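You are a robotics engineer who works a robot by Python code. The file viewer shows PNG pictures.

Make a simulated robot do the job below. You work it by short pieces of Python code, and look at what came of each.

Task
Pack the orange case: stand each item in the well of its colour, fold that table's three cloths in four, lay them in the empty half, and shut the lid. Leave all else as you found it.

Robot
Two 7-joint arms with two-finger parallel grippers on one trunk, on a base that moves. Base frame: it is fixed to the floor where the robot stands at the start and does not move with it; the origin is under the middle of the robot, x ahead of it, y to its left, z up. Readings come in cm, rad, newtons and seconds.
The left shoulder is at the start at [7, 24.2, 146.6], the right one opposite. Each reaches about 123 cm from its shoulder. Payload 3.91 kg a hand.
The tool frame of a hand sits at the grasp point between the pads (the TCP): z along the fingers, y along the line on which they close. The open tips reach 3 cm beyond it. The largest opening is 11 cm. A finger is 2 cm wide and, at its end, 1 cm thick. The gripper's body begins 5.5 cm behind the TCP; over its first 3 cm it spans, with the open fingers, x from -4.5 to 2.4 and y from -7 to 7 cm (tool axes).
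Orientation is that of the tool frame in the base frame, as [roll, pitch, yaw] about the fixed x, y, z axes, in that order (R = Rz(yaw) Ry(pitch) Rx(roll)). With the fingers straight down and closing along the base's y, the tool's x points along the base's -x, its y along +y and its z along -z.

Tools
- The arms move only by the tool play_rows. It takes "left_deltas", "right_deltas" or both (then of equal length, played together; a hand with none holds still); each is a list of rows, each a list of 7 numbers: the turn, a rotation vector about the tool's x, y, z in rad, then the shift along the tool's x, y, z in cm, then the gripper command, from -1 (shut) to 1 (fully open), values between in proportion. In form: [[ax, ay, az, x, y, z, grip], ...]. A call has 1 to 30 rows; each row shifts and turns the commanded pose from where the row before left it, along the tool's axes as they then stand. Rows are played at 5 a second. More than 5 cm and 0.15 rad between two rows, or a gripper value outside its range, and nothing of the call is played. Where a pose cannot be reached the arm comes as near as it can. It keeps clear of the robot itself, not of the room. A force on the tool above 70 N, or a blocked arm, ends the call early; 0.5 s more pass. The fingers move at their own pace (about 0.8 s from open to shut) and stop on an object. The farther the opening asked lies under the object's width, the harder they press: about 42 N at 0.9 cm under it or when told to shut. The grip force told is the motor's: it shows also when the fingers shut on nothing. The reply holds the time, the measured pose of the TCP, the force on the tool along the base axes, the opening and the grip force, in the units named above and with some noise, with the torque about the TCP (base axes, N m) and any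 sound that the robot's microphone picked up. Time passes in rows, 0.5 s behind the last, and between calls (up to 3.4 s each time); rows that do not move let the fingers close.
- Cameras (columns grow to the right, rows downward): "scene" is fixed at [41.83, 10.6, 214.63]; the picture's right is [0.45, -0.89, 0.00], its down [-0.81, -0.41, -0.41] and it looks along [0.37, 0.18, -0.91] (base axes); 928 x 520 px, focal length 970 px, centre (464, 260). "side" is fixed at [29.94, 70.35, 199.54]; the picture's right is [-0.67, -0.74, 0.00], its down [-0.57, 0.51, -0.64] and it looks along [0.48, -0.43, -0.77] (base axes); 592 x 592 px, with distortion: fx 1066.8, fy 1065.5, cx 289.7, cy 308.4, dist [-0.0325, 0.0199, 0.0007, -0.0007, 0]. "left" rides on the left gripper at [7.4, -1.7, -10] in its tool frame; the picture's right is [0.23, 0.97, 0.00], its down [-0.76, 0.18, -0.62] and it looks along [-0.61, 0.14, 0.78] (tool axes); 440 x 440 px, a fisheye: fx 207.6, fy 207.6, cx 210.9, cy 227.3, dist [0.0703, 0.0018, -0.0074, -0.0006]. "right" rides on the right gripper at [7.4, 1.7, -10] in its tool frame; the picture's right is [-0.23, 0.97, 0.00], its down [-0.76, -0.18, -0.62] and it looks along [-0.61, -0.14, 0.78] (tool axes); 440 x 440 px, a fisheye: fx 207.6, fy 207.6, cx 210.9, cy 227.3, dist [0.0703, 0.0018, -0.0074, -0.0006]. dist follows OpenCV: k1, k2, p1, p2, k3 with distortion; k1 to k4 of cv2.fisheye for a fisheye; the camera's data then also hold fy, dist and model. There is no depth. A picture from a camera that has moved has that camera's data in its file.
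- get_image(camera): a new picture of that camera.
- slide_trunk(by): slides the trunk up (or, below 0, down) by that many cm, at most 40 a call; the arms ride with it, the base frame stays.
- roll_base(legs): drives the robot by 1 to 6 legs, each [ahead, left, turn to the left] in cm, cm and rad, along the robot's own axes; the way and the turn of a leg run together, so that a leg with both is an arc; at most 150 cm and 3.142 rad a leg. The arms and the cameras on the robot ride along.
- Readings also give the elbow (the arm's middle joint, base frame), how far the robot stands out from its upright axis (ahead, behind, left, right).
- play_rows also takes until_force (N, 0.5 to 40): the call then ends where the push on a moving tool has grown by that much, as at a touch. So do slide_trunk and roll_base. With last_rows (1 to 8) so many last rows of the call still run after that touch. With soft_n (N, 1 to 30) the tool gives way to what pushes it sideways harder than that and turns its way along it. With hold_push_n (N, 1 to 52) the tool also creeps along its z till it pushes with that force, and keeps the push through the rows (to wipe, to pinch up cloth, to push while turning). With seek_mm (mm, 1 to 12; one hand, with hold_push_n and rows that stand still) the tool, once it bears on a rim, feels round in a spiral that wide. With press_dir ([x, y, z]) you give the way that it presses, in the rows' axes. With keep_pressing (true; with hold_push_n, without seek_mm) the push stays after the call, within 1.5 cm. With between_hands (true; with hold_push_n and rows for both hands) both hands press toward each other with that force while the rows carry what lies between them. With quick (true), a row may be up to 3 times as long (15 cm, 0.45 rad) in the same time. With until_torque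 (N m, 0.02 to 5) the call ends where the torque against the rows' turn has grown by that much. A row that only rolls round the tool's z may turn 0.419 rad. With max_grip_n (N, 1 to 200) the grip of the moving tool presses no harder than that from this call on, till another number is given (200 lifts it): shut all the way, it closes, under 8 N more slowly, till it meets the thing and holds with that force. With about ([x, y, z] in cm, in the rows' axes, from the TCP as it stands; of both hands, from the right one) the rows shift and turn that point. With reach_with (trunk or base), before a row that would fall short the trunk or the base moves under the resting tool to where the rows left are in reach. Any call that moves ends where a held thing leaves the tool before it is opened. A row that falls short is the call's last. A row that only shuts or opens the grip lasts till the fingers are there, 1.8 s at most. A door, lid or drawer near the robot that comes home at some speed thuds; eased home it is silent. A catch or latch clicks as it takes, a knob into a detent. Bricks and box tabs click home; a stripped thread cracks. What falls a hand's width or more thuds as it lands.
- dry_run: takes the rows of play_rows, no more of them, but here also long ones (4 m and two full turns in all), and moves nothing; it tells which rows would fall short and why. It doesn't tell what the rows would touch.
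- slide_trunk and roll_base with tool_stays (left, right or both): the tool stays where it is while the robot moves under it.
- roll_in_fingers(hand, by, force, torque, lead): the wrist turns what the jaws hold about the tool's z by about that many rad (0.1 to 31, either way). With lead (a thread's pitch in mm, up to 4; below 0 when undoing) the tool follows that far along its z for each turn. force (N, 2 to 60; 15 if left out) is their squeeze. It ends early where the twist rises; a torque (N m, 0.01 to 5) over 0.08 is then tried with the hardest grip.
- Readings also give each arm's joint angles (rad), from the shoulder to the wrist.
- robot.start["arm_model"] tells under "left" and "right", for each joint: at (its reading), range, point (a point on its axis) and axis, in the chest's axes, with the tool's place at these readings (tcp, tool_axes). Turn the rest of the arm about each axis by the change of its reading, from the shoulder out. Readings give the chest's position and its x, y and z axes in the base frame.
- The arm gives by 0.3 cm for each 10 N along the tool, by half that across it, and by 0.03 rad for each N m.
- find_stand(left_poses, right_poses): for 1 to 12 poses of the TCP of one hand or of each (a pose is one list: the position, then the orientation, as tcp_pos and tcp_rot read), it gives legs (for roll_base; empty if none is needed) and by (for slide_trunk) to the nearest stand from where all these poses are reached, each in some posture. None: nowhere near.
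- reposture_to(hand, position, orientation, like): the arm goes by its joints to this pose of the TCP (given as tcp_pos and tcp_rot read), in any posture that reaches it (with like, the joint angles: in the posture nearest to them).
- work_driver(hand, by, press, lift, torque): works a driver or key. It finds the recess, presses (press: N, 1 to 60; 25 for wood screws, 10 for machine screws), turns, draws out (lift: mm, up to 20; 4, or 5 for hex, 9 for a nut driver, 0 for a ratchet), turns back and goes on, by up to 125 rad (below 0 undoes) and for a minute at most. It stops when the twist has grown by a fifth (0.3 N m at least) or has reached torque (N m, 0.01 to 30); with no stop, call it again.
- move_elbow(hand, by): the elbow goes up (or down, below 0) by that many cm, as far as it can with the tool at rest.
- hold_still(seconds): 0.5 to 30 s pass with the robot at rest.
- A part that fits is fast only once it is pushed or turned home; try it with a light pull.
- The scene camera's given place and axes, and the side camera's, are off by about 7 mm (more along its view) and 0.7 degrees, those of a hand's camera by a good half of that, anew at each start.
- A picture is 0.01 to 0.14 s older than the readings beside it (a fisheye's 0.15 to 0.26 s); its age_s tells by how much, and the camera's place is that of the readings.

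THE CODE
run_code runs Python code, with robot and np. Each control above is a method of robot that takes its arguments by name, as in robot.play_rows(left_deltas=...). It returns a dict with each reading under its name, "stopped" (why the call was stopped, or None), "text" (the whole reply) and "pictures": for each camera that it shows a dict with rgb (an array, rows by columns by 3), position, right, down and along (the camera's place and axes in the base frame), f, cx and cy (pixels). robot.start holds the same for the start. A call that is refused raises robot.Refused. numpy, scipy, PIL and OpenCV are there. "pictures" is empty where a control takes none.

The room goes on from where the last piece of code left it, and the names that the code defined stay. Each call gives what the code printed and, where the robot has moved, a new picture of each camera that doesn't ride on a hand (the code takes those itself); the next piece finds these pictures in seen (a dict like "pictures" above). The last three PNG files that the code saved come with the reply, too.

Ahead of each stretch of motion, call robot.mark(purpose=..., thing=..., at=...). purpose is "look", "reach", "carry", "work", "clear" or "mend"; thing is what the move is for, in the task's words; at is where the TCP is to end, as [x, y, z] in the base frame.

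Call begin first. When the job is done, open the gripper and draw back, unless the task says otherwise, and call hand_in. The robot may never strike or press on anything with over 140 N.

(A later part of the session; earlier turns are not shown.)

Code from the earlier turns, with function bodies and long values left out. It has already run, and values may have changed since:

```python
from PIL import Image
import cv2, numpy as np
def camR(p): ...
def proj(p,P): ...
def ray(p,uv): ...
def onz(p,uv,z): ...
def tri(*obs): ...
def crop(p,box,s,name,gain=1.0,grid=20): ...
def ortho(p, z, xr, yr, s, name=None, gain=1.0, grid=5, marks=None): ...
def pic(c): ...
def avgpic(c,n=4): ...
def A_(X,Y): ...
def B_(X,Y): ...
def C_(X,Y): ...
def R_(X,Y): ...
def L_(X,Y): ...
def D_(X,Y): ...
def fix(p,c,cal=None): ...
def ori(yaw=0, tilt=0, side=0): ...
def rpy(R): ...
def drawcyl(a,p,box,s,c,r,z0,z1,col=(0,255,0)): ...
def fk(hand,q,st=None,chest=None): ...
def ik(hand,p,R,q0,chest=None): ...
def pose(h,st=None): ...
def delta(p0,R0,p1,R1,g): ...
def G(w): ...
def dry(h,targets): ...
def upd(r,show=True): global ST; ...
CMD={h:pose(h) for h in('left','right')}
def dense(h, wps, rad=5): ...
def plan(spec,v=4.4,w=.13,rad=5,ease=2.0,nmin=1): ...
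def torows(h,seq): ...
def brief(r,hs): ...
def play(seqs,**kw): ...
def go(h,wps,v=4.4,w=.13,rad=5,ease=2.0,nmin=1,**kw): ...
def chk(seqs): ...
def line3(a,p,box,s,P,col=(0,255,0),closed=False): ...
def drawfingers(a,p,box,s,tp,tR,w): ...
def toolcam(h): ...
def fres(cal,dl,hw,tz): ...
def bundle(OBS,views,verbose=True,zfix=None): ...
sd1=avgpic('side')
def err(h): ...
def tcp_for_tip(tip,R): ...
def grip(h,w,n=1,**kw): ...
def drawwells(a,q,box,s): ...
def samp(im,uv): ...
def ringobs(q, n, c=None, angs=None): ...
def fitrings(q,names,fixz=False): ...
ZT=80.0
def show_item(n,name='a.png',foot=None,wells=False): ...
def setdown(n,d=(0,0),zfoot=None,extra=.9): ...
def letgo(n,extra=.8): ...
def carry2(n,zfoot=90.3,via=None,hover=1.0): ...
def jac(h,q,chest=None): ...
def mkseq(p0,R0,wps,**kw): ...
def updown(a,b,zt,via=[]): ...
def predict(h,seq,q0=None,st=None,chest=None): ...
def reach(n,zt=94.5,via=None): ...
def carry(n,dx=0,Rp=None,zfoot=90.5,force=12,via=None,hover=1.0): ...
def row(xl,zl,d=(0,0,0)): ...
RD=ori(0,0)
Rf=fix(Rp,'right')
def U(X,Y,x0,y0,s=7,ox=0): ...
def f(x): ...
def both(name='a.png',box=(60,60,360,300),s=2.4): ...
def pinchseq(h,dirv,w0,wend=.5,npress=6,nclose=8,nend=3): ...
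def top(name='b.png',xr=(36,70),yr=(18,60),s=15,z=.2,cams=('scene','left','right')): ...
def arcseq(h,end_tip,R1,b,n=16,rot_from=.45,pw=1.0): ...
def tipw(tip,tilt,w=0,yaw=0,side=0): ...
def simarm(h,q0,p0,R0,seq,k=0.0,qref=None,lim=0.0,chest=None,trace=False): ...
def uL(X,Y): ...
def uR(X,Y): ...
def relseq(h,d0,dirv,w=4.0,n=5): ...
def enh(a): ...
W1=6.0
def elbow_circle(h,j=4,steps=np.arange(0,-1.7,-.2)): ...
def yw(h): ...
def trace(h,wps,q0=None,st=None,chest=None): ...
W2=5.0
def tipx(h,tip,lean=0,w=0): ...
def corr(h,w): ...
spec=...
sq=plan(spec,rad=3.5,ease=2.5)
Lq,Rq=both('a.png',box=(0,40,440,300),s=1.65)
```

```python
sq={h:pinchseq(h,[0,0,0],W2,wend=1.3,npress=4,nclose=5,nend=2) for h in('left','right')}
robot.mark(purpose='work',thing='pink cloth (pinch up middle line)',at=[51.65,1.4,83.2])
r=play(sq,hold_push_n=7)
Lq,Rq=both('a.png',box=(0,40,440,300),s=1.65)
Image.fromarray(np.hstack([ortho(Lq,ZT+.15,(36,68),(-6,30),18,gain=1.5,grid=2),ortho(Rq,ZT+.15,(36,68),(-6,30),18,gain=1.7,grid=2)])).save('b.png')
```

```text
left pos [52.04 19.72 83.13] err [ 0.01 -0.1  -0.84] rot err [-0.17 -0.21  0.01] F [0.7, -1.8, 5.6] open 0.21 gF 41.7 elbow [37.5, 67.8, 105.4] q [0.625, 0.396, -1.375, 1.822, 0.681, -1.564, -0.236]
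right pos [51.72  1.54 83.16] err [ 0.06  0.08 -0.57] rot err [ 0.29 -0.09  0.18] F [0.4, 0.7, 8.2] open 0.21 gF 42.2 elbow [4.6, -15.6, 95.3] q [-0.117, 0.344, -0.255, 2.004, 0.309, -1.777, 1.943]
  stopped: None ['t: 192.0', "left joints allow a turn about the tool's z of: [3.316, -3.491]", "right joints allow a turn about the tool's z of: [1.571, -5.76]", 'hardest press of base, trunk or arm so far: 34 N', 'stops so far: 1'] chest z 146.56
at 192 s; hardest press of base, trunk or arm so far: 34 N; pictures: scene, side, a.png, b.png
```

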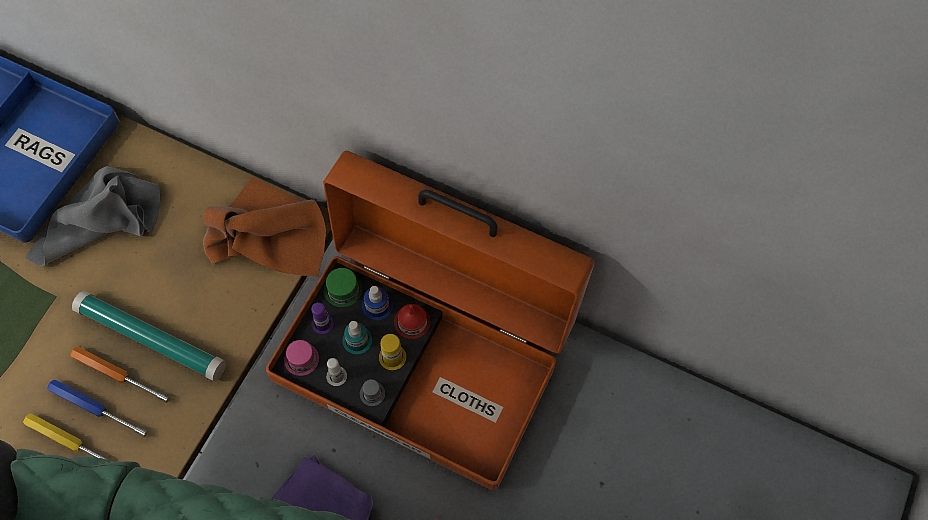

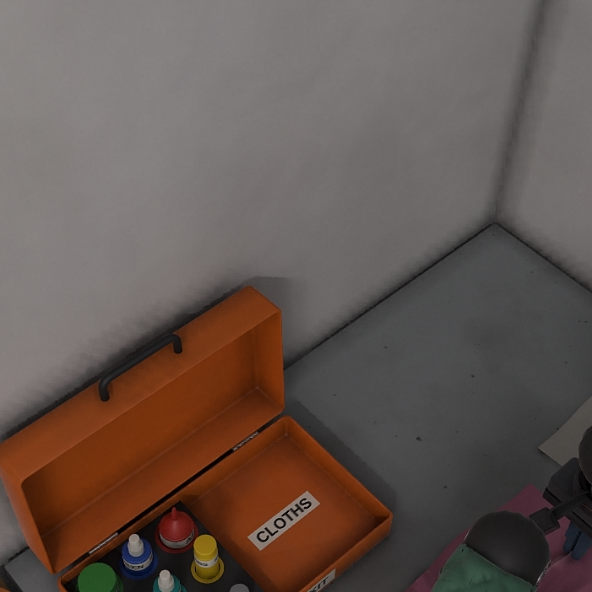

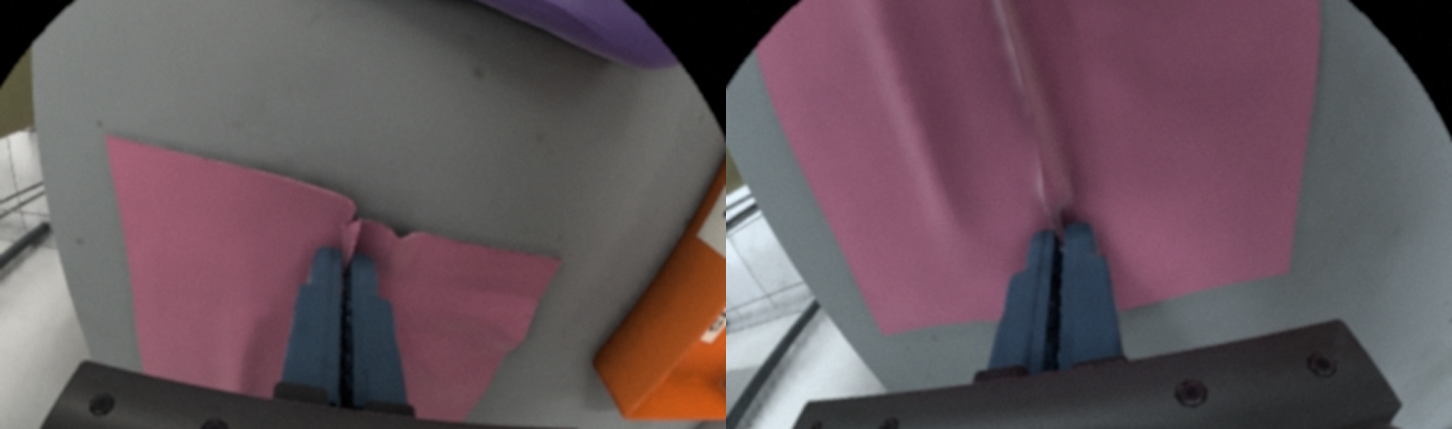

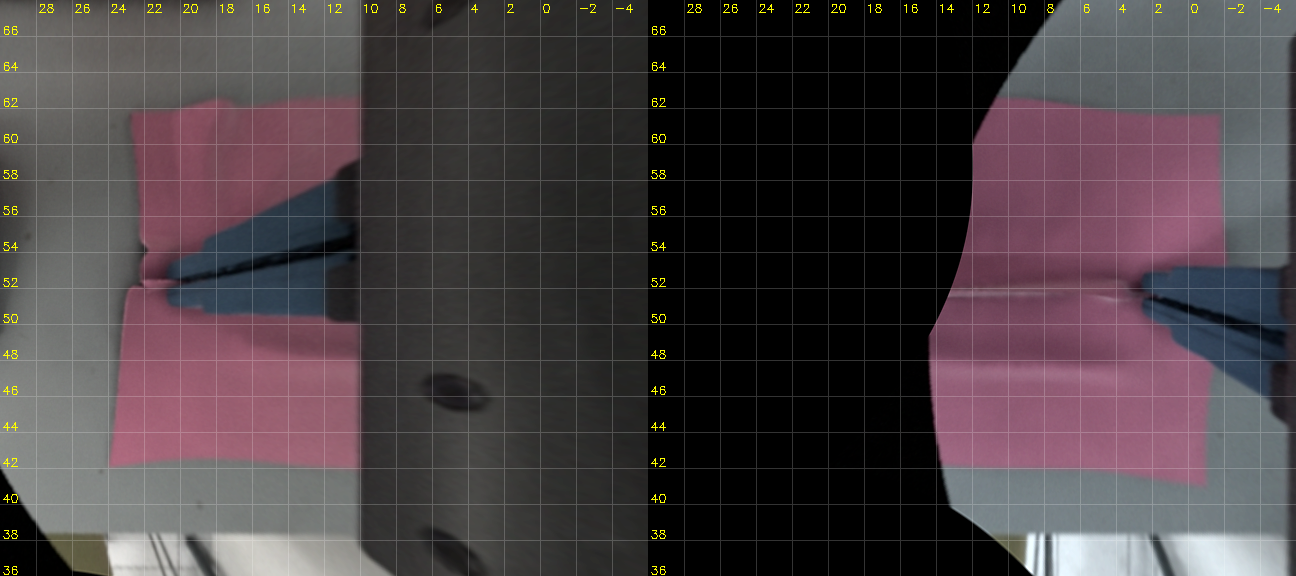

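```python
RX=ori(-90,0)
for h in CMD: CMD[h]=(CMD[h][0],RX)
YH={'left':19.8,'right':1.45};DX={'left':.2,'right':-.2}
sq=plan({h:[tipx(h,[53+DX[h],YH[h],88],2),tipx(h,[61+DX[h],YH[h],92.8],8)] for h in YH},v=1.8,rad=4,ease=2.5);print(len(sq['right']),chk(sq))
for h in sq: print(h,predict(h,sq[h]))
assert predict('right',sq['right'])['el_ymin']>-23
robot.mark(purpose='work',thing='pink cloth, first fold',at=sq['right'][-1][0].tolist())
r=play(sq)
```

```text
12 every row is in reach
left {'el_ymin': np.float64(67.3), 'el_zmin': np.float64(105.9), 'wr_ymin': np.float64(19.4), 'el': array([ 43.08,  67.27, 110.95]), 'wr': array([ 57.24,  19.44, 115.12]), 'q': array([ 0.77,  0.39, -1.3 ,  1.89,  0.71, -1.67, -0.25]), 'margin': np.float64(0.34)}
right {'el_ymin': np.float64(-16.3), 'el_zmin': np.float64(95.1), 'wr_ymin': np.float64(1.0), 'el': array([ 13.74, -15.67,  95.5 ]), 'wr': array([ 56.75,   0.97, 114.98]), 'q': array([ 0.07,  0.34, -0.23,  2.08,  0.33, -1.9 ,  1.95]), 'margin': np.float64(0.1)}
left pos [60.83 19.79 95.53] err [ 0.05 -0.01 -0.24] rot err [-0.17  0.17  0.01] F [0.0, -2.9, 0.2] open 0.21 gF 42.4 elbow [43.2, 67.8, 110.4] q [0.766, 0.393, -1.293, 1.892, 0.709, -1.67, -0.248]
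right pos [60.37  1.33 95.54] err [-0.01 -0.12 -0.23] rot err [0.52 0.29 0.01] F [0.0, 2.3, -0.3] open 0.21 gF 42.8 elbow [13.8, -15.3, 95.7] q [0.063, 0.337, -0.225, 2.079, 0.333, -1.899, 1.948]
  stopped: None ['t: 194.9', "left joints allow a turn about the tool's z of: [3.316, -3.316]", "right joints allow a turn about the tool's z of: [1.571, -5.76]", 'hardest press of base, trunk or arm so far: 34 N', 'stops so far: 1'] chest z 146.59
at 195 s; hardest press of base, trunk or arm so far: 34 N; pictures: scene, side
```

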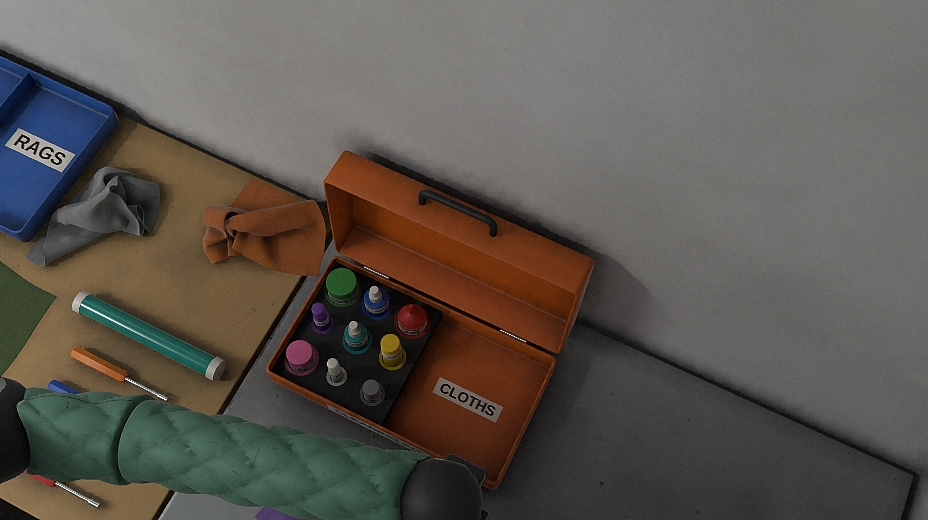

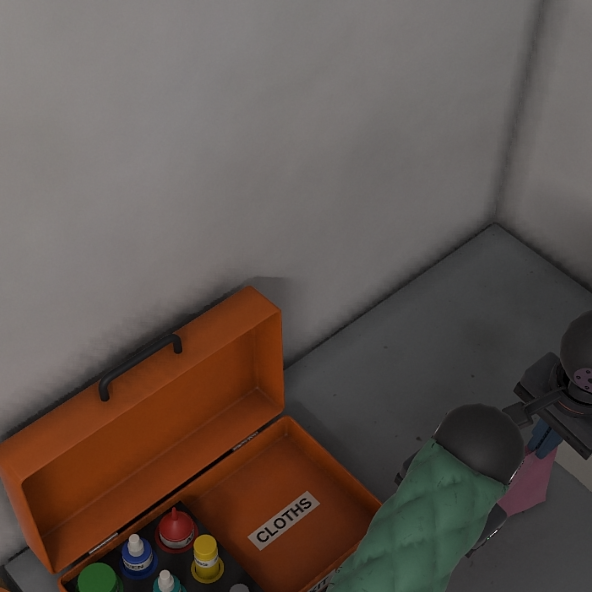

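```python
Lq,Rq=both('a.png',box=(0,40,440,300),s=1.65)
```

```text
at 195 s; hardest press of base, trunk or arm so far: 34 N; pictures: a.png
```

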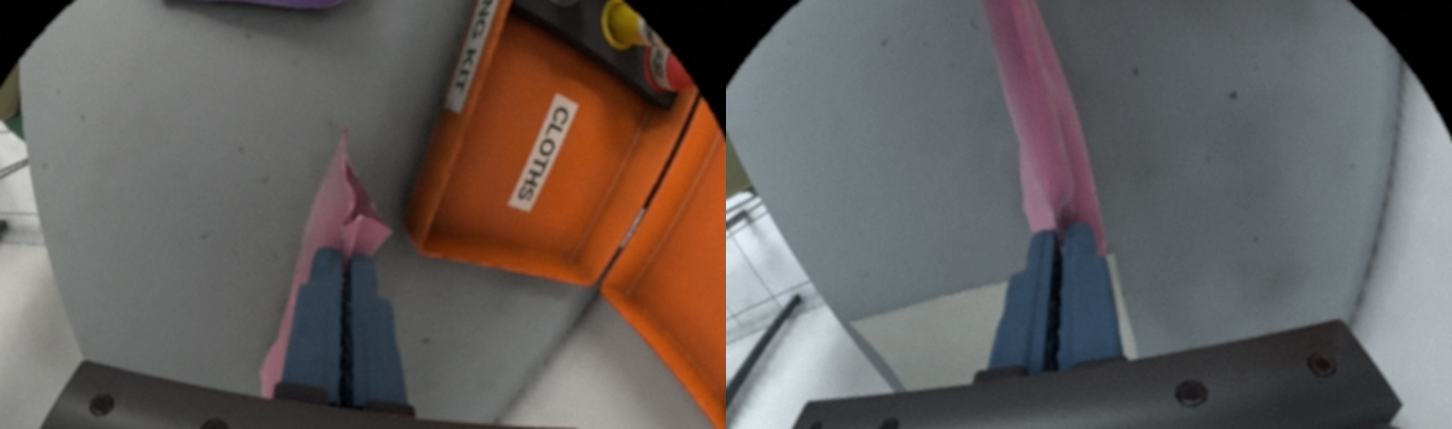

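```python
YH={'left':19.72,'right':1.55}
sq=plan({h:[tipx(h,[60.2+DX[h],YH[h],90.9],10),tipx(h,[53.6+DX[h],YH[h],84.3],28),tipx(h,[49.3+DX[h],YH[h],82.2],40)] for h in YH},v=1.6,w=.09,rad=3,ease=2);print(len(sq['right']),chk(sq))
for h in sq: print(h,predict(h,sq[h]))
assert predict('right',sq['right'])['el_ymin']>-23
robot.mark(purpose='work',thing='pink cloth, first fold',at=sq['right'][-1][0].tolist())
r=play(sq)
Lq,Rq=both('a.png',box=(0,40,440,300),s=1.65)
top(xr=(38,70),yr=(-8,30),s=16,z=.3,cams=('scene','side','left','right'))
```

```text
14 every row is in reach
left {'el_ymin': np.float64(67.3), 'el_zmin': np.float64(104.3), 'wr_ymin': np.float64(19.3), 'el': array([ 34.23,  69.1 , 104.35]), 'wr': array([34.52, 19.29, 99.35]), 'q': array([ 0.58,  0.43, -1.62,  1.99, -0.15, -1.56,  0.05]), 'margin': np.float64(0.34)}
right {'el_ymin': np.float64(-17.7), 'el_zmin': np.float64(95.3), 'wr_ymin': np.float64(0.7), 'el': array([-12.67, -17.08,  99.32]), 'wr': array([34.06,  0.86, 99.32]), 'q': array([-0.46,  0.36, -0.22,  2.19, -0.07, -0.99,  2.03]), 'margin': np.float64(0.12)}
left pos [47.5  19.78 84.19] err [-0.07  0.06 -0.31] rot err [ 0.    0.09 -0.1 ] F [0.4, -1.4, 0.4] open 0.21 gF 41.9 elbow [34.4, 69.7, 104.1] q [0.578, 0.433, -1.621, 1.988, -0.143, -1.557, 0.045]
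right pos [47.1   1.52 84.2 ] err [-0.07 -0.03 -0.3 ] rot err [0.11 0.09 0.13] F [0.6, -0.4, -1.0] open 0.21 gF 41.7 elbow [-12.2, -16.4, 99.3] q [-0.457, 0.36, -0.225, 2.176, -0.08, -0.993, 2.03]
  stopped: None ['t: 198.4', "left joints allow a turn about the tool's z of: [4.014, -3.316]", "right joints allow a turn about the tool's z of: [1.047, -6.283]", 'hardest press of base, trunk or arm so far: 34 N', 'stops so far: 1'] chest z 146.51
at 198 s; hardest press of base, trunk or arm so far: 34 N; pictures: scene, side, a.png, b.png
```

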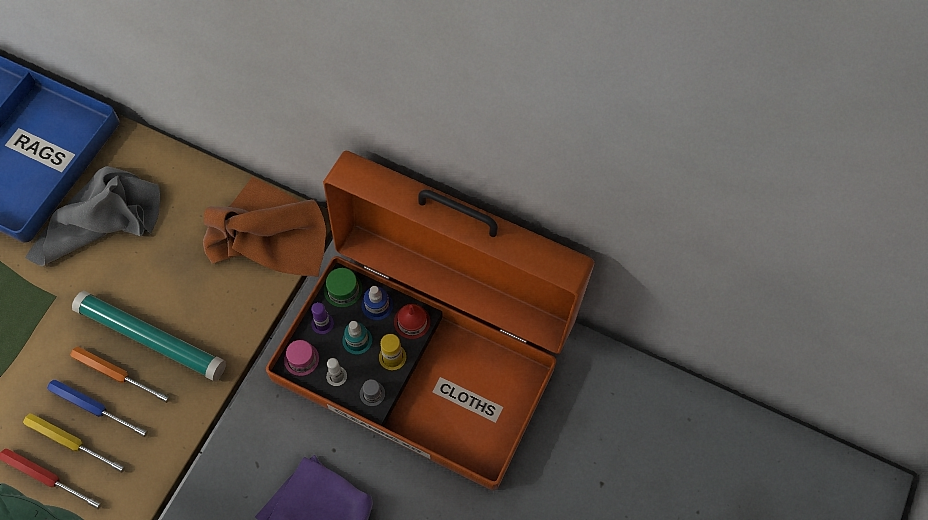

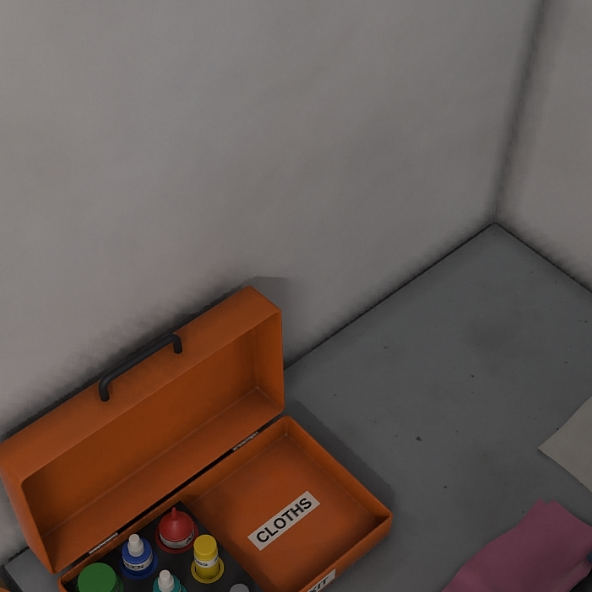

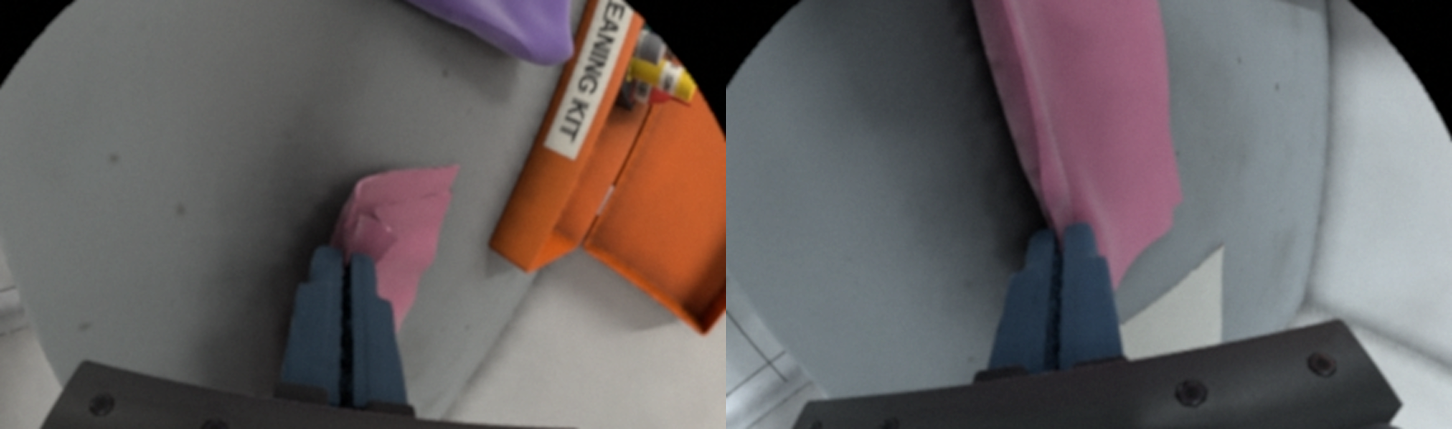

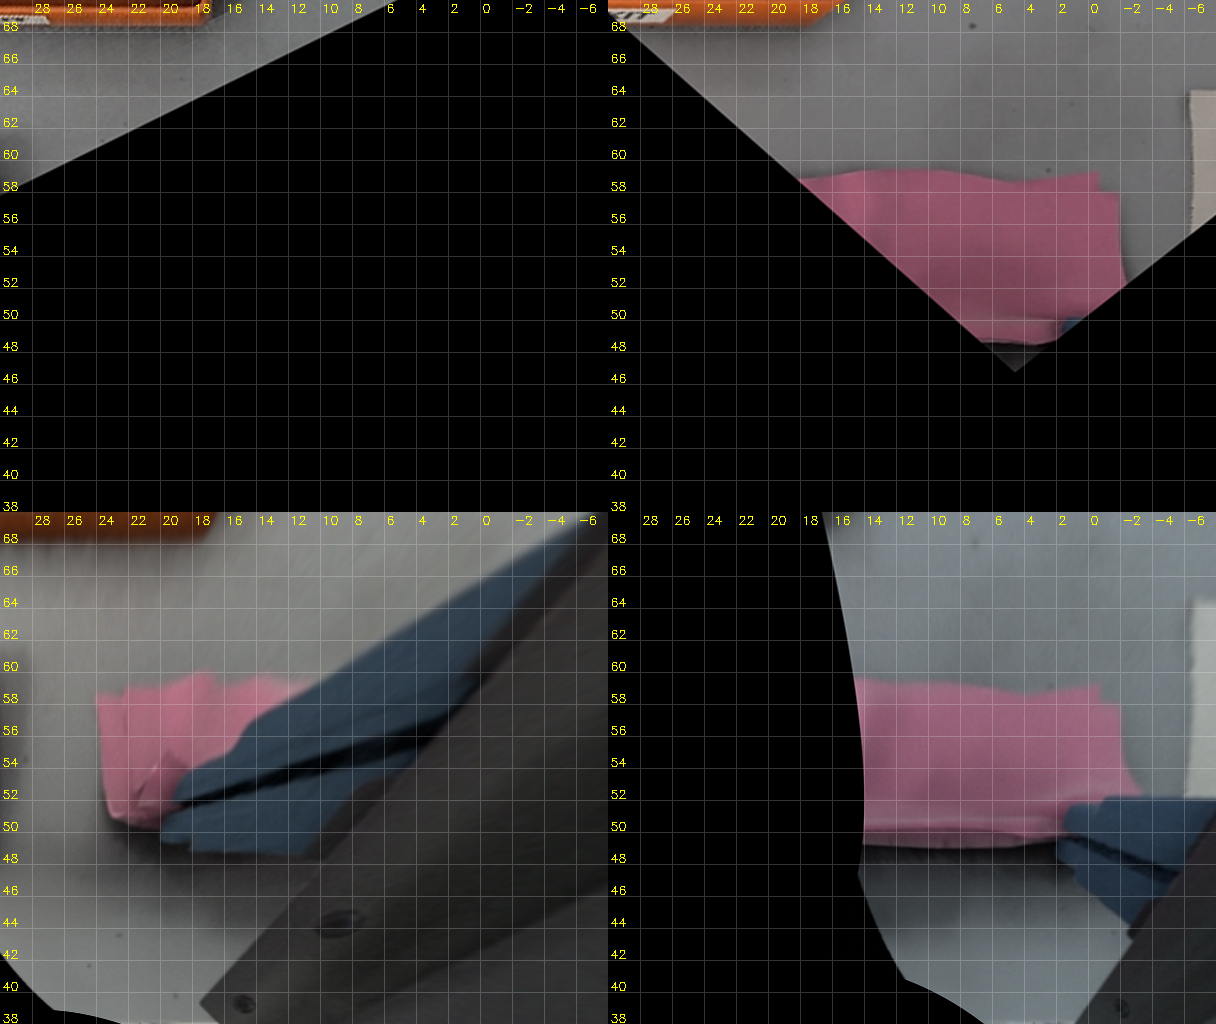

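```python
def slipout(h,dirv,mk,lean=40):
    t0=CMD[h][0]+3*CMD[h][1][:,2];d=np.array(dirv,float)
    S_=[(0,.1,1.5,0),(0,.3,2.4,0),(0,.3,2.4,0),(.8,.5,2.6,0),(2.1,1.0,2.6,0),(3.3,2.2,2.8,3),(4.0,4,3,9),(4.2,5.5,3.2,16)]
    return [mk(t0+d*a+[0,0,z],lean-dl,w) for a,z,w,dl in S_]
sq={h:slipout(h,[-1,0,0],lambda t,l,w:tipx(h,t,l,w)) for h in YH};print(chk(sq))
for h in sq: print(h,predict(h,sq[h]))
assert predict('right',sq['right'])['el_ymin']>-23
robot.mark(purpose='clear',thing='pink cloth',at=sq['right'][-1][0].tolist())
r=play(sq)
Lq,Rq=both('a.png',box=(0,40,440,300),s=1.65)
top(xr=(38,70),yr=(-8,30),s=16,z=.4,cams=('scene','side','left','right'))
_=elbow_circle('right')
```

```text
every row is in reach
left {'el_ymin': np.float64(69.2), 'el_zmin': np.float64(104.1), 'wr_ymin': np.float64(19.3), 'el': array([ 34.27,  69.28, 104.74]), 'wr': array([ 35.44,  19.34, 107.95]), 'q': array([ 0.58,  0.44, -1.51,  2.13,  0.19, -1.69, -0.04]), 'margin': np.float64(0.31)}
right {'el_ymin': np.float64(-18.9), 'el_zmin': np.float64(98.8), 'wr_ymin': np.float64(1.0), 'el': array([-10.05, -18.88,  98.8 ]), 'wr': array([ 35.  ,   1.02, 107.81]), 'q': array([-0.41,  0.4 , -0.22,  2.33,  0.1 , -1.43,  2.  ]), 'margin': np.float64(0.19)}
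left pos [44.09 19.76 90.13] err [ 0.01  0.04 -0.31] rot err [-0.    0.19  0.18] F [0.4, -0.1, 0.2] open 3.01 gF 0.1 elbow [34.7, 69.8, 104.3] q [0.574, 0.435, -1.506, 2.126, 0.182, -1.698, -0.033]
right pos [43.64  1.42 90.11] err [-0.04 -0.13 -0.33] rot err [ 0.17 -0.1   0.01] F [0.3, -0.7, -1.0] open 3.04 gF 0.1 elbow [-9.7, -18.6, 99.3] q [-0.412, 0.401, -0.216, 2.328, 0.098, -1.424, 2.004]
  stopped: None ['t: 200.5', "left joints allow a turn about the tool's z of: [4.014, -2.967]", "right joints allow a turn about the tool's z of: [1.047, -6.283]", 'hardest press of base, trunk or arm so far: 34 N', 'stops so far: 1'] chest z 146.53
[-0.41  0.4  -0.22  2.33  0.1  -1.42  2.  ] [-10.1  -19.1   98.96]
[-0.43  0.3  -0.16  2.33  0.08 -1.43  1.89] [-11.72 -14.2   97.75]
[-0.45  0.2  -0.1   2.33  0.05 -1.44  1.79] [-12.87  -9.15  96.88]
[-0.45  0.1  -0.04  2.33  0.03 -1.45  1.68] [-13.55  -4.    96.37]
[-0.45  0.    0.01  2.33  0.01 -1.45  1.57] [-13.76   1.21  96.2 ]
[-0.45 -0.1   0.06  2.33 -0.01 -1.45  1.46] [-13.48   6.41  96.37]
[-0.44 -0.2   0.12  2.33 -0.04 -1.44  1.35] [-12.74  11.56  96.9 ]
[-0.43 -0.3   0.17  2.33 -0.06 -1.44  1.24] [-11.52  16.6   97.78]
[-0.4  -0.4   0.23  2.33 -0.08 -1.43  1.13] [-9.83 21.49 99.01]
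at 200 s; hardest press of base, trunk or arm so far: 34 N; pictures: scene, side, a.png, b.png
```

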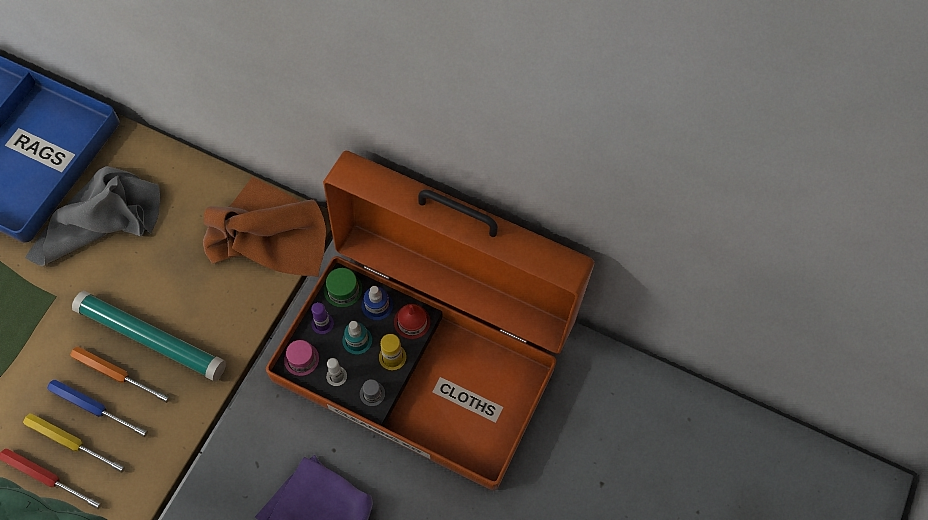

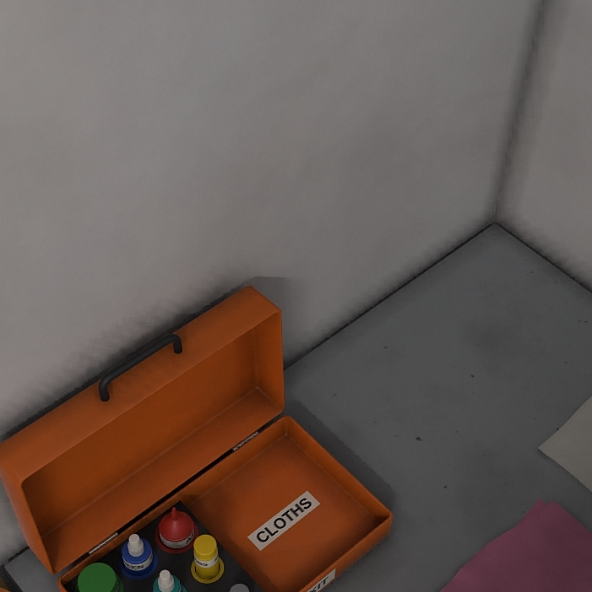

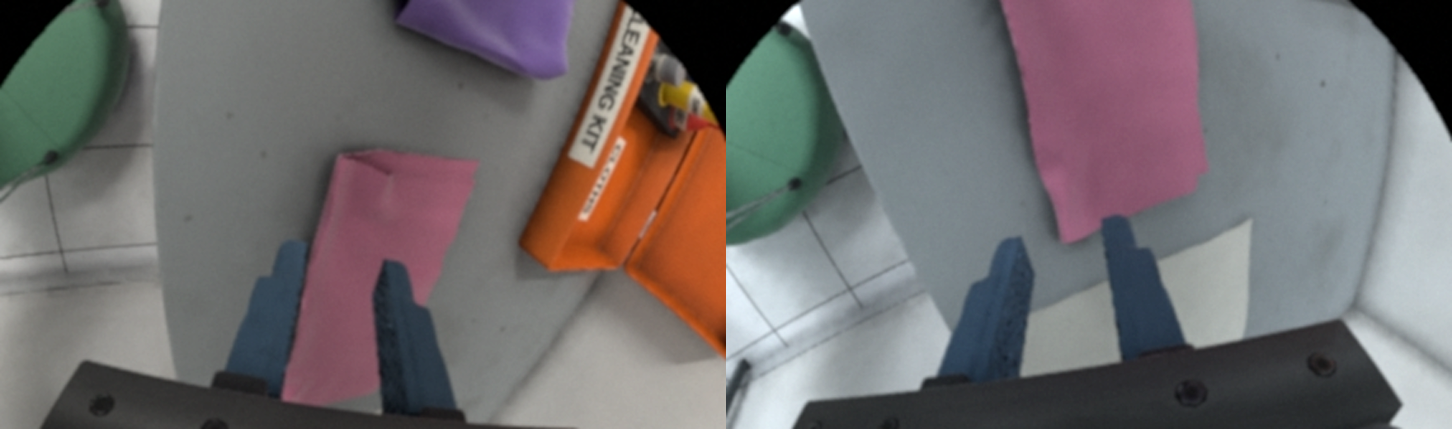

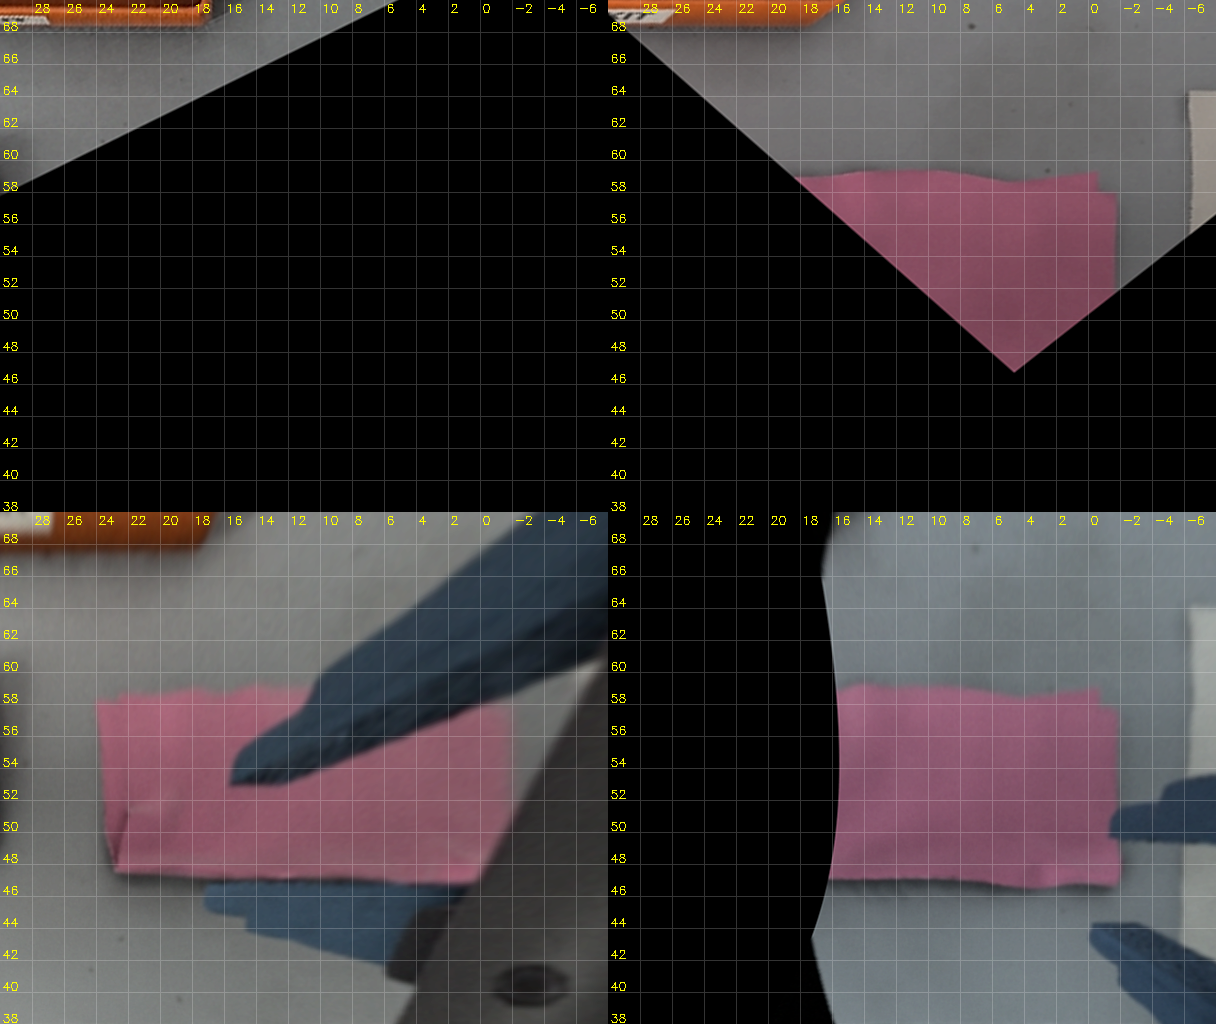

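```python
robot.mark(purpose='reach',thing='pink cloth, middle line (right elbow tucked away from the wall first)',at=[52.8,11,83.3])
r=upd(robot.move_elbow(hand='right',by=-2.6),False);brief(r,['right'])
for h in CMD: CMD[h]=(pose(h)[0],CMD[h][1])
spec={'right':[tipx('right',[50,-9,87],8,9),tipx('right',[52,-11,86],0,11)],'left':[tipw([52.8,11.0,86],0,W1),tipw([52.8,11.0,81.0],0,W1)]}
sq=plan(spec,rad=3,ease=2.5);print(len(sq['right']),chk(sq))
for h in sq: print(h,predict(h,sq[h]))
q_,st_=trace('left',[tipw([52.8,11.0,86],0,W1),tipw([52.8,11,80.3],0),tipw([52.8,13,93],0),tipw([52.8,24,82],0,side=-40),tipw([52.8,28,87],0,side=-25)])
```

```text
right pos [43.62  1.55 90.13] err [-0.06  0.   -0.31] rot err [ 0.29 -0.1   0.01] F [0.3, -0.6, -0.7] open 3.04 gF 0.1 elbow [-12.6, -7.4, 96.9] q [-0.445, 0.178, -0.087, 2.328, 0.051, -1.443, 1.759]
  stopped: None ['t: 201.7', 'hardest press of base, trunk or arm so far: 34 N', 'stops so far: 1'] chest z 146.47
17 every row is in reach
right {'el_ymin': np.float64(-15.3), 'el_zmin': np.float64(94.9), 'wr_ymin': np.float64(-11.5), 'el': array([  2.96, -15.33,  94.94]), 'wr': array([ 51.02, -11.52, 108.41]), 'q': array([-0.14,  0.31,  0.05,  2.06,  0.34, -1.9 ,  1.68]), 'margin': np.float64(0.11)}
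left {'el_ymin': np.float64(49.7), 'el_zmin': np.float64(94.8), 'wr_ymin': np.float64(10.6), 'el': array([22.08, 49.85, 94.83]), 'wr': array([ 51.89,  10.56, 103.42]), 'q': array([ 0.25,  0.05, -0.9 ,  1.71,  0.23, -1.81,  0.94]), 'margin': np.float64(0.1)}
   tip [52.8 11.  86. ] elbow [23.11 49.31 95.15] ymin 49.3 q [ 0.27  0.04 -0.89  1.78  0.25 -1.91  0.95] m 0.1
   tip [52.8 11.  80.3] elbow [21.95 49.89 94.79] ymin 49.4 q [ 0.25  0.05 -0.9   1.7   0.23 -1.8   0.94] m 0.11
   tip [52.8 13.  93. ] elbow [28.71 53.13 97.45] ymin 50.0 q [ 0.38  0.12 -0.95  1.9   0.41 -2.01  1.08] m 0.0
   tip [52.8 24.  82. ] elbow [12.48 68.46 96.21] ymin 54.2 q [ 0.06  0.39 -0.62  1.89  0.9  -1.26  0.64] m 0.04
   tip [52.8 28.  87. ] elbow [16.29 70.74 97.74] ymin 68.7 q [ 0.14  0.44 -0.67  2.02  0.74 -1.51  0.83] m 0.49
at 202 s; hardest press of base, trunk or arm so far: 34 N; pictures: scene, side
```

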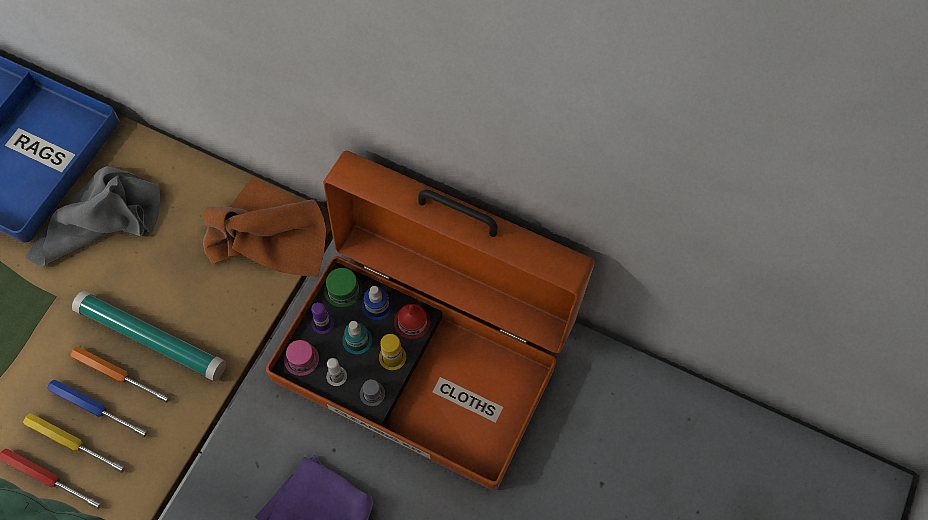

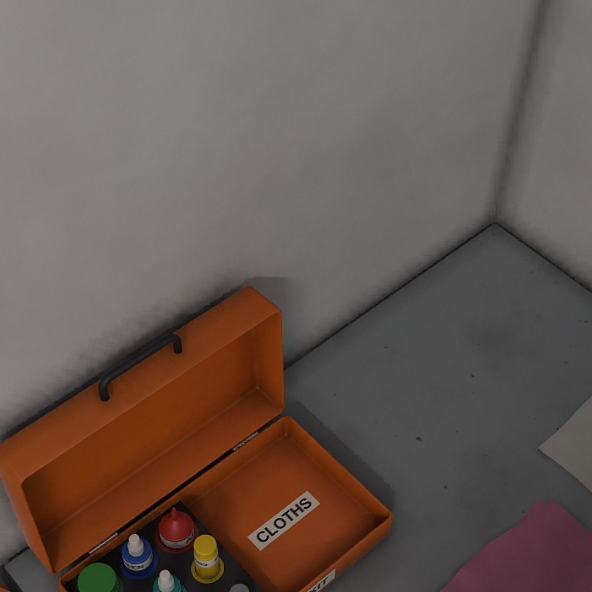

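```python
r=play(sq)
Lq,Rq=both('a.png',box=(0,40,440,300),s=1.65)
Image.fromarray(np.hstack([ortho(Lq,ZT+.3,(36,68),(-8,28),17,gain=1.5,grid=2),ortho(Rq,ZT+.15,(36,68),(-36,4),17,gain=1.7,grid=2)])).save('b.png')
```

```text
right pos [ 52.06 -11.15  88.88] err [ 0.06 -0.15 -0.12] rot err [ 0.11 -0.02  0.01] F [-0.2, 0.3, -0.5] open 10.99 gF 0.0 elbow [3.4, -14.5, 95.1] q [-0.143, 0.304, 0.056, 2.058, 0.326, -1.904, 1.67]
left pos [52.89 10.83 84.03] err [ 0.09 -0.17  0.03] rot err [-0.09  0.   -0.21] F [0.2, -0.2, 0.4] open 5.81 gF 0.1 elbow [22.6, 50.5, 94.7] q [0.251, 0.056, -0.904, 1.71, 0.236, -1.81, 0.937]
  stopped: None ['t: 206.2', "left joints allow a turn about the tool's z of: [4.887, -0.873]", "right joints allow a turn about the tool's z of: [1.571, -5.411]", 'hardest press of base, trunk or arm so far: 34 N', 'stops so far: 1'] chest z 146.56
at 206 s; hardest press of base, trunk or arm so far: 34 N; pictures: scene, side, a.png, b.png
```

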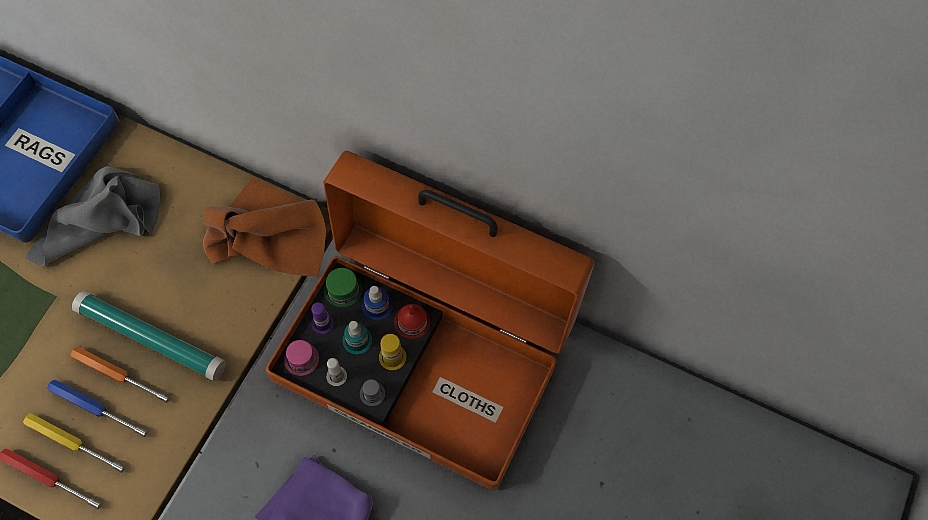

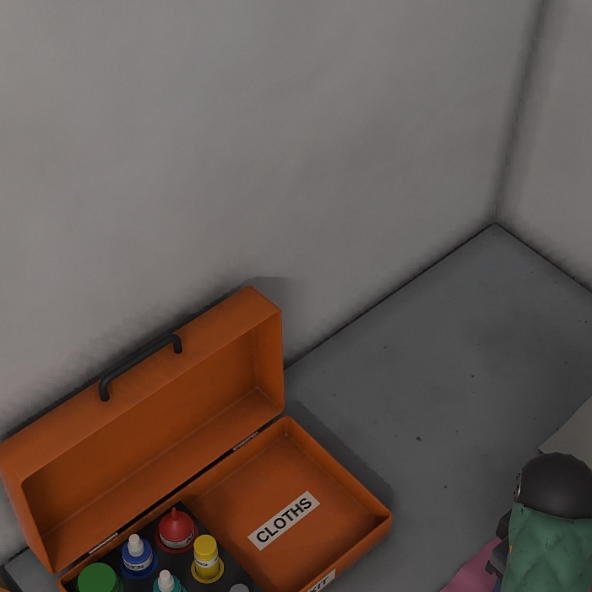

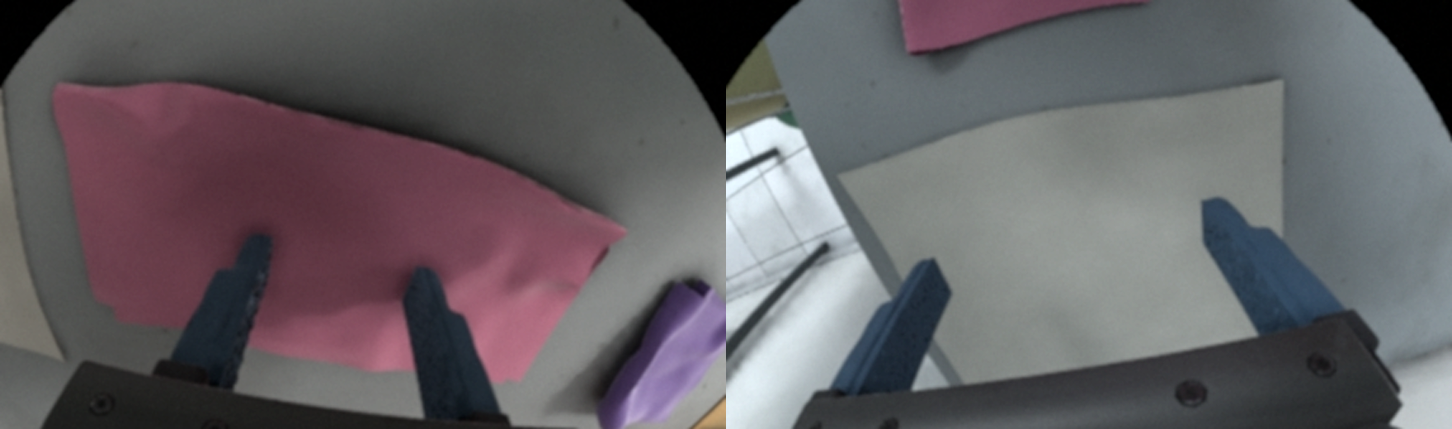

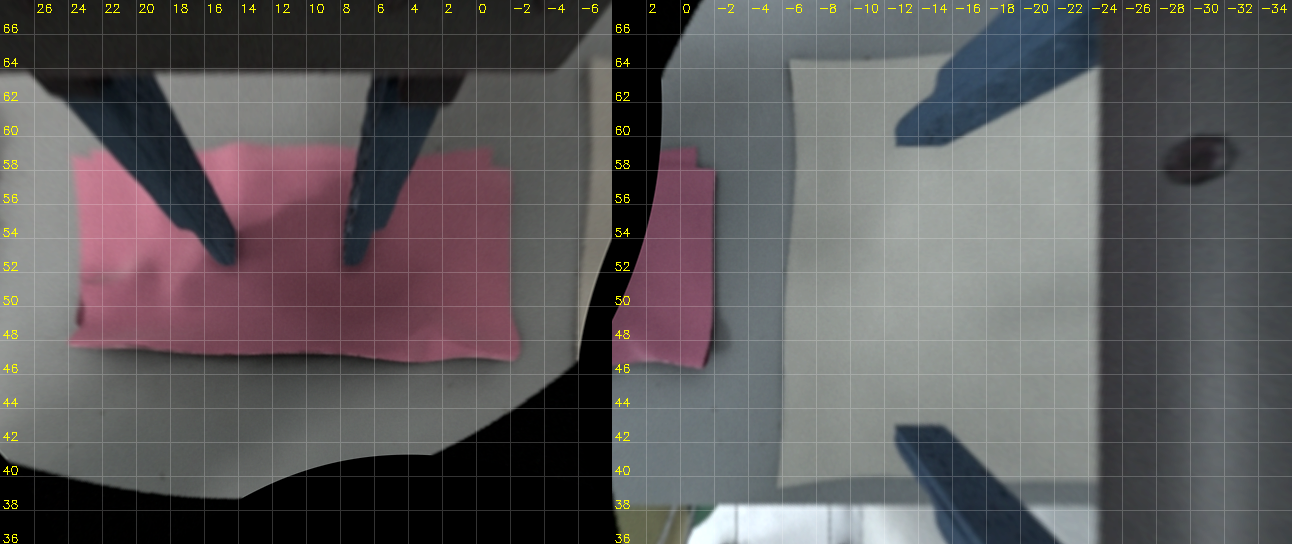

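```python
sq={'left':pinchseq('left',[0,0,0],W1,wend=1.5,npress=4,nclose=5,nend=2)}
robot.mark(purpose='work',thing='pink cloth (pinch up middle line)',at=[52.8,10.9,83.3])
r=play(sq,hold_push_n=8)
Lq,Rq=both('a.png',box=(0,40,440,300),s=1.65)
ortho(Lq,ZT+.3,(40,66),(-6,28),22,'b.png',gain=1.5,grid=2);
```

```text
left pos [52.94 10.86 83.19] err [ 0.14 -0.14 -0.81] rot err [-0.21  0.11 -0.09] F [-0.2, -0.2, 8.4] open 0.63 gF 7.2 elbow [22.4, 50.4, 94.7] q [0.248, 0.056, -0.901, 1.693, 0.234, -1.794, 0.934]
  stopped: None ['t: 214.6', "left joints allow a turn about the tool's z of: [4.887, -0.873]", 'hardest press of base, trunk or arm so far: 34 N', 'stops so far: 1'] chest z 146.56
at 215 s; hardest press of base, trunk or arm so far: 34 N; pictures: scene, side, a.png, b.png
```

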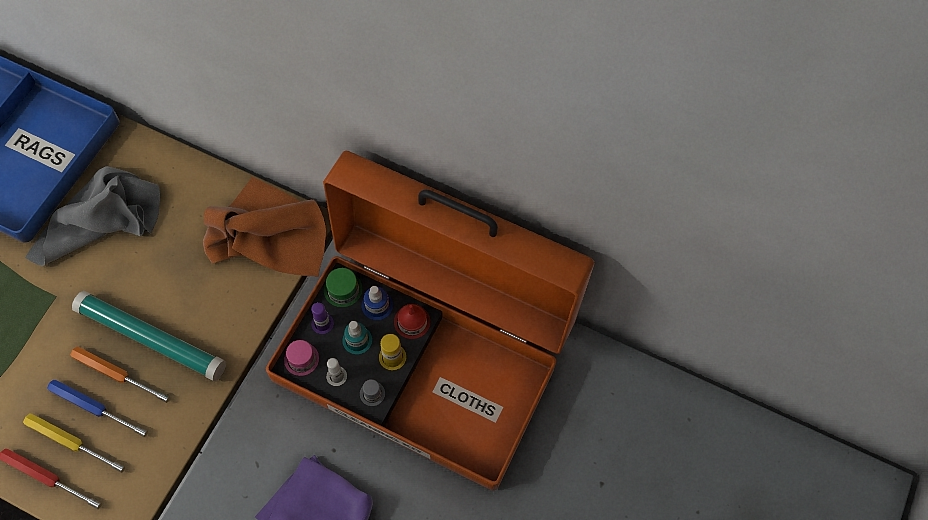

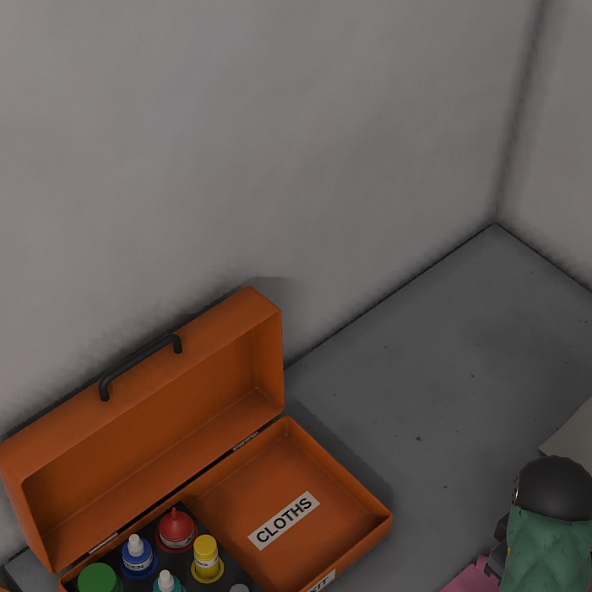

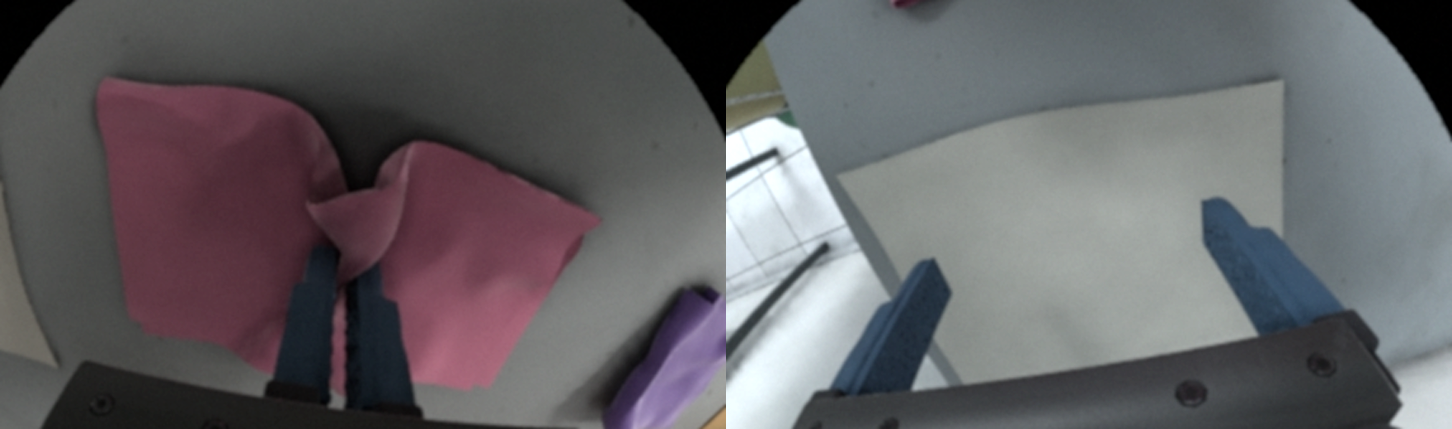

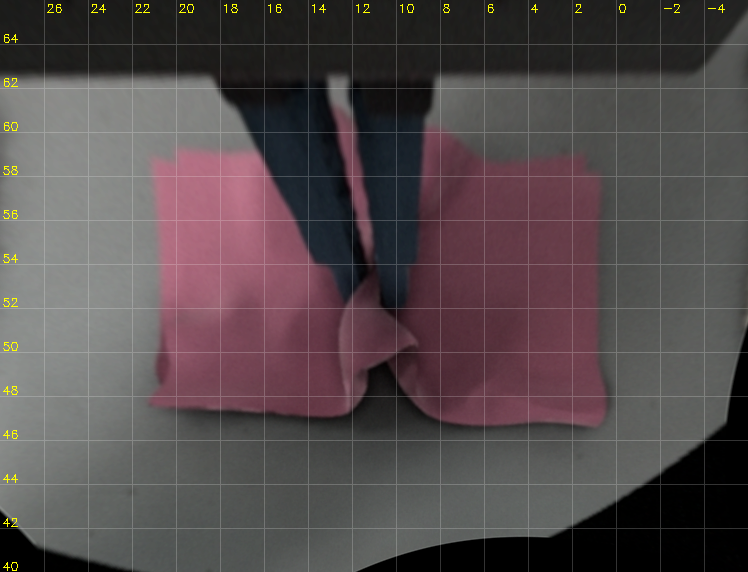

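```python
CMD['left']=(CMD['left'][0],RD)
sq=plan({'left':[tipw([52.9,10.9,88],0),tipw([52.9,13.0,93.3],0,side=-4)]},v=1.8,rad=4,ease=2.5);print(len(sq['left']),chk(sq),predict('left',sq['left']))
robot.mark(purpose='work',thing='pink cloth, second fold',at=sq['left'][-1][0].tolist())
r=play(sq)
```

```text
10 every row is in reach {'el_ymin': np.float64(49.3), 'el_zmin': np.float64(95.0), 'wr_ymin': np.float64(10.5), 'el': array([23.74, 50.16, 95.48]), 'wr': array([ 52.1 ,  14.21, 115.7 ]), 'q': array([ 0.28,  0.06, -0.82,  1.93,  0.32, -2.  ,  0.94]), 'margin': np.float64(0.01)}
left pos [52.76 13.25 96.09] err [-0.14  0.04 -0.2 ] rot err [ 0.3  -0.11 -0.09] F [0.3, -0.2, -0.1] open 0.32 gF 41.7 elbow [23.91, 50.9, 95.2] q [0.272, 0.059, -0.827, 1.93, 0.309, -2.0, 0.944]
  stopped: None ['t: 217.6', "left joints allow a turn about the tool's z of: [4.887, -2.094]", 'hardest press of base, trunk or arm so far: 34 N', 'stops so far: 1'] chest z 146.6
at 218 s; hardest press of base, trunk or arm so far: 34 N; pictures: scene, side
```

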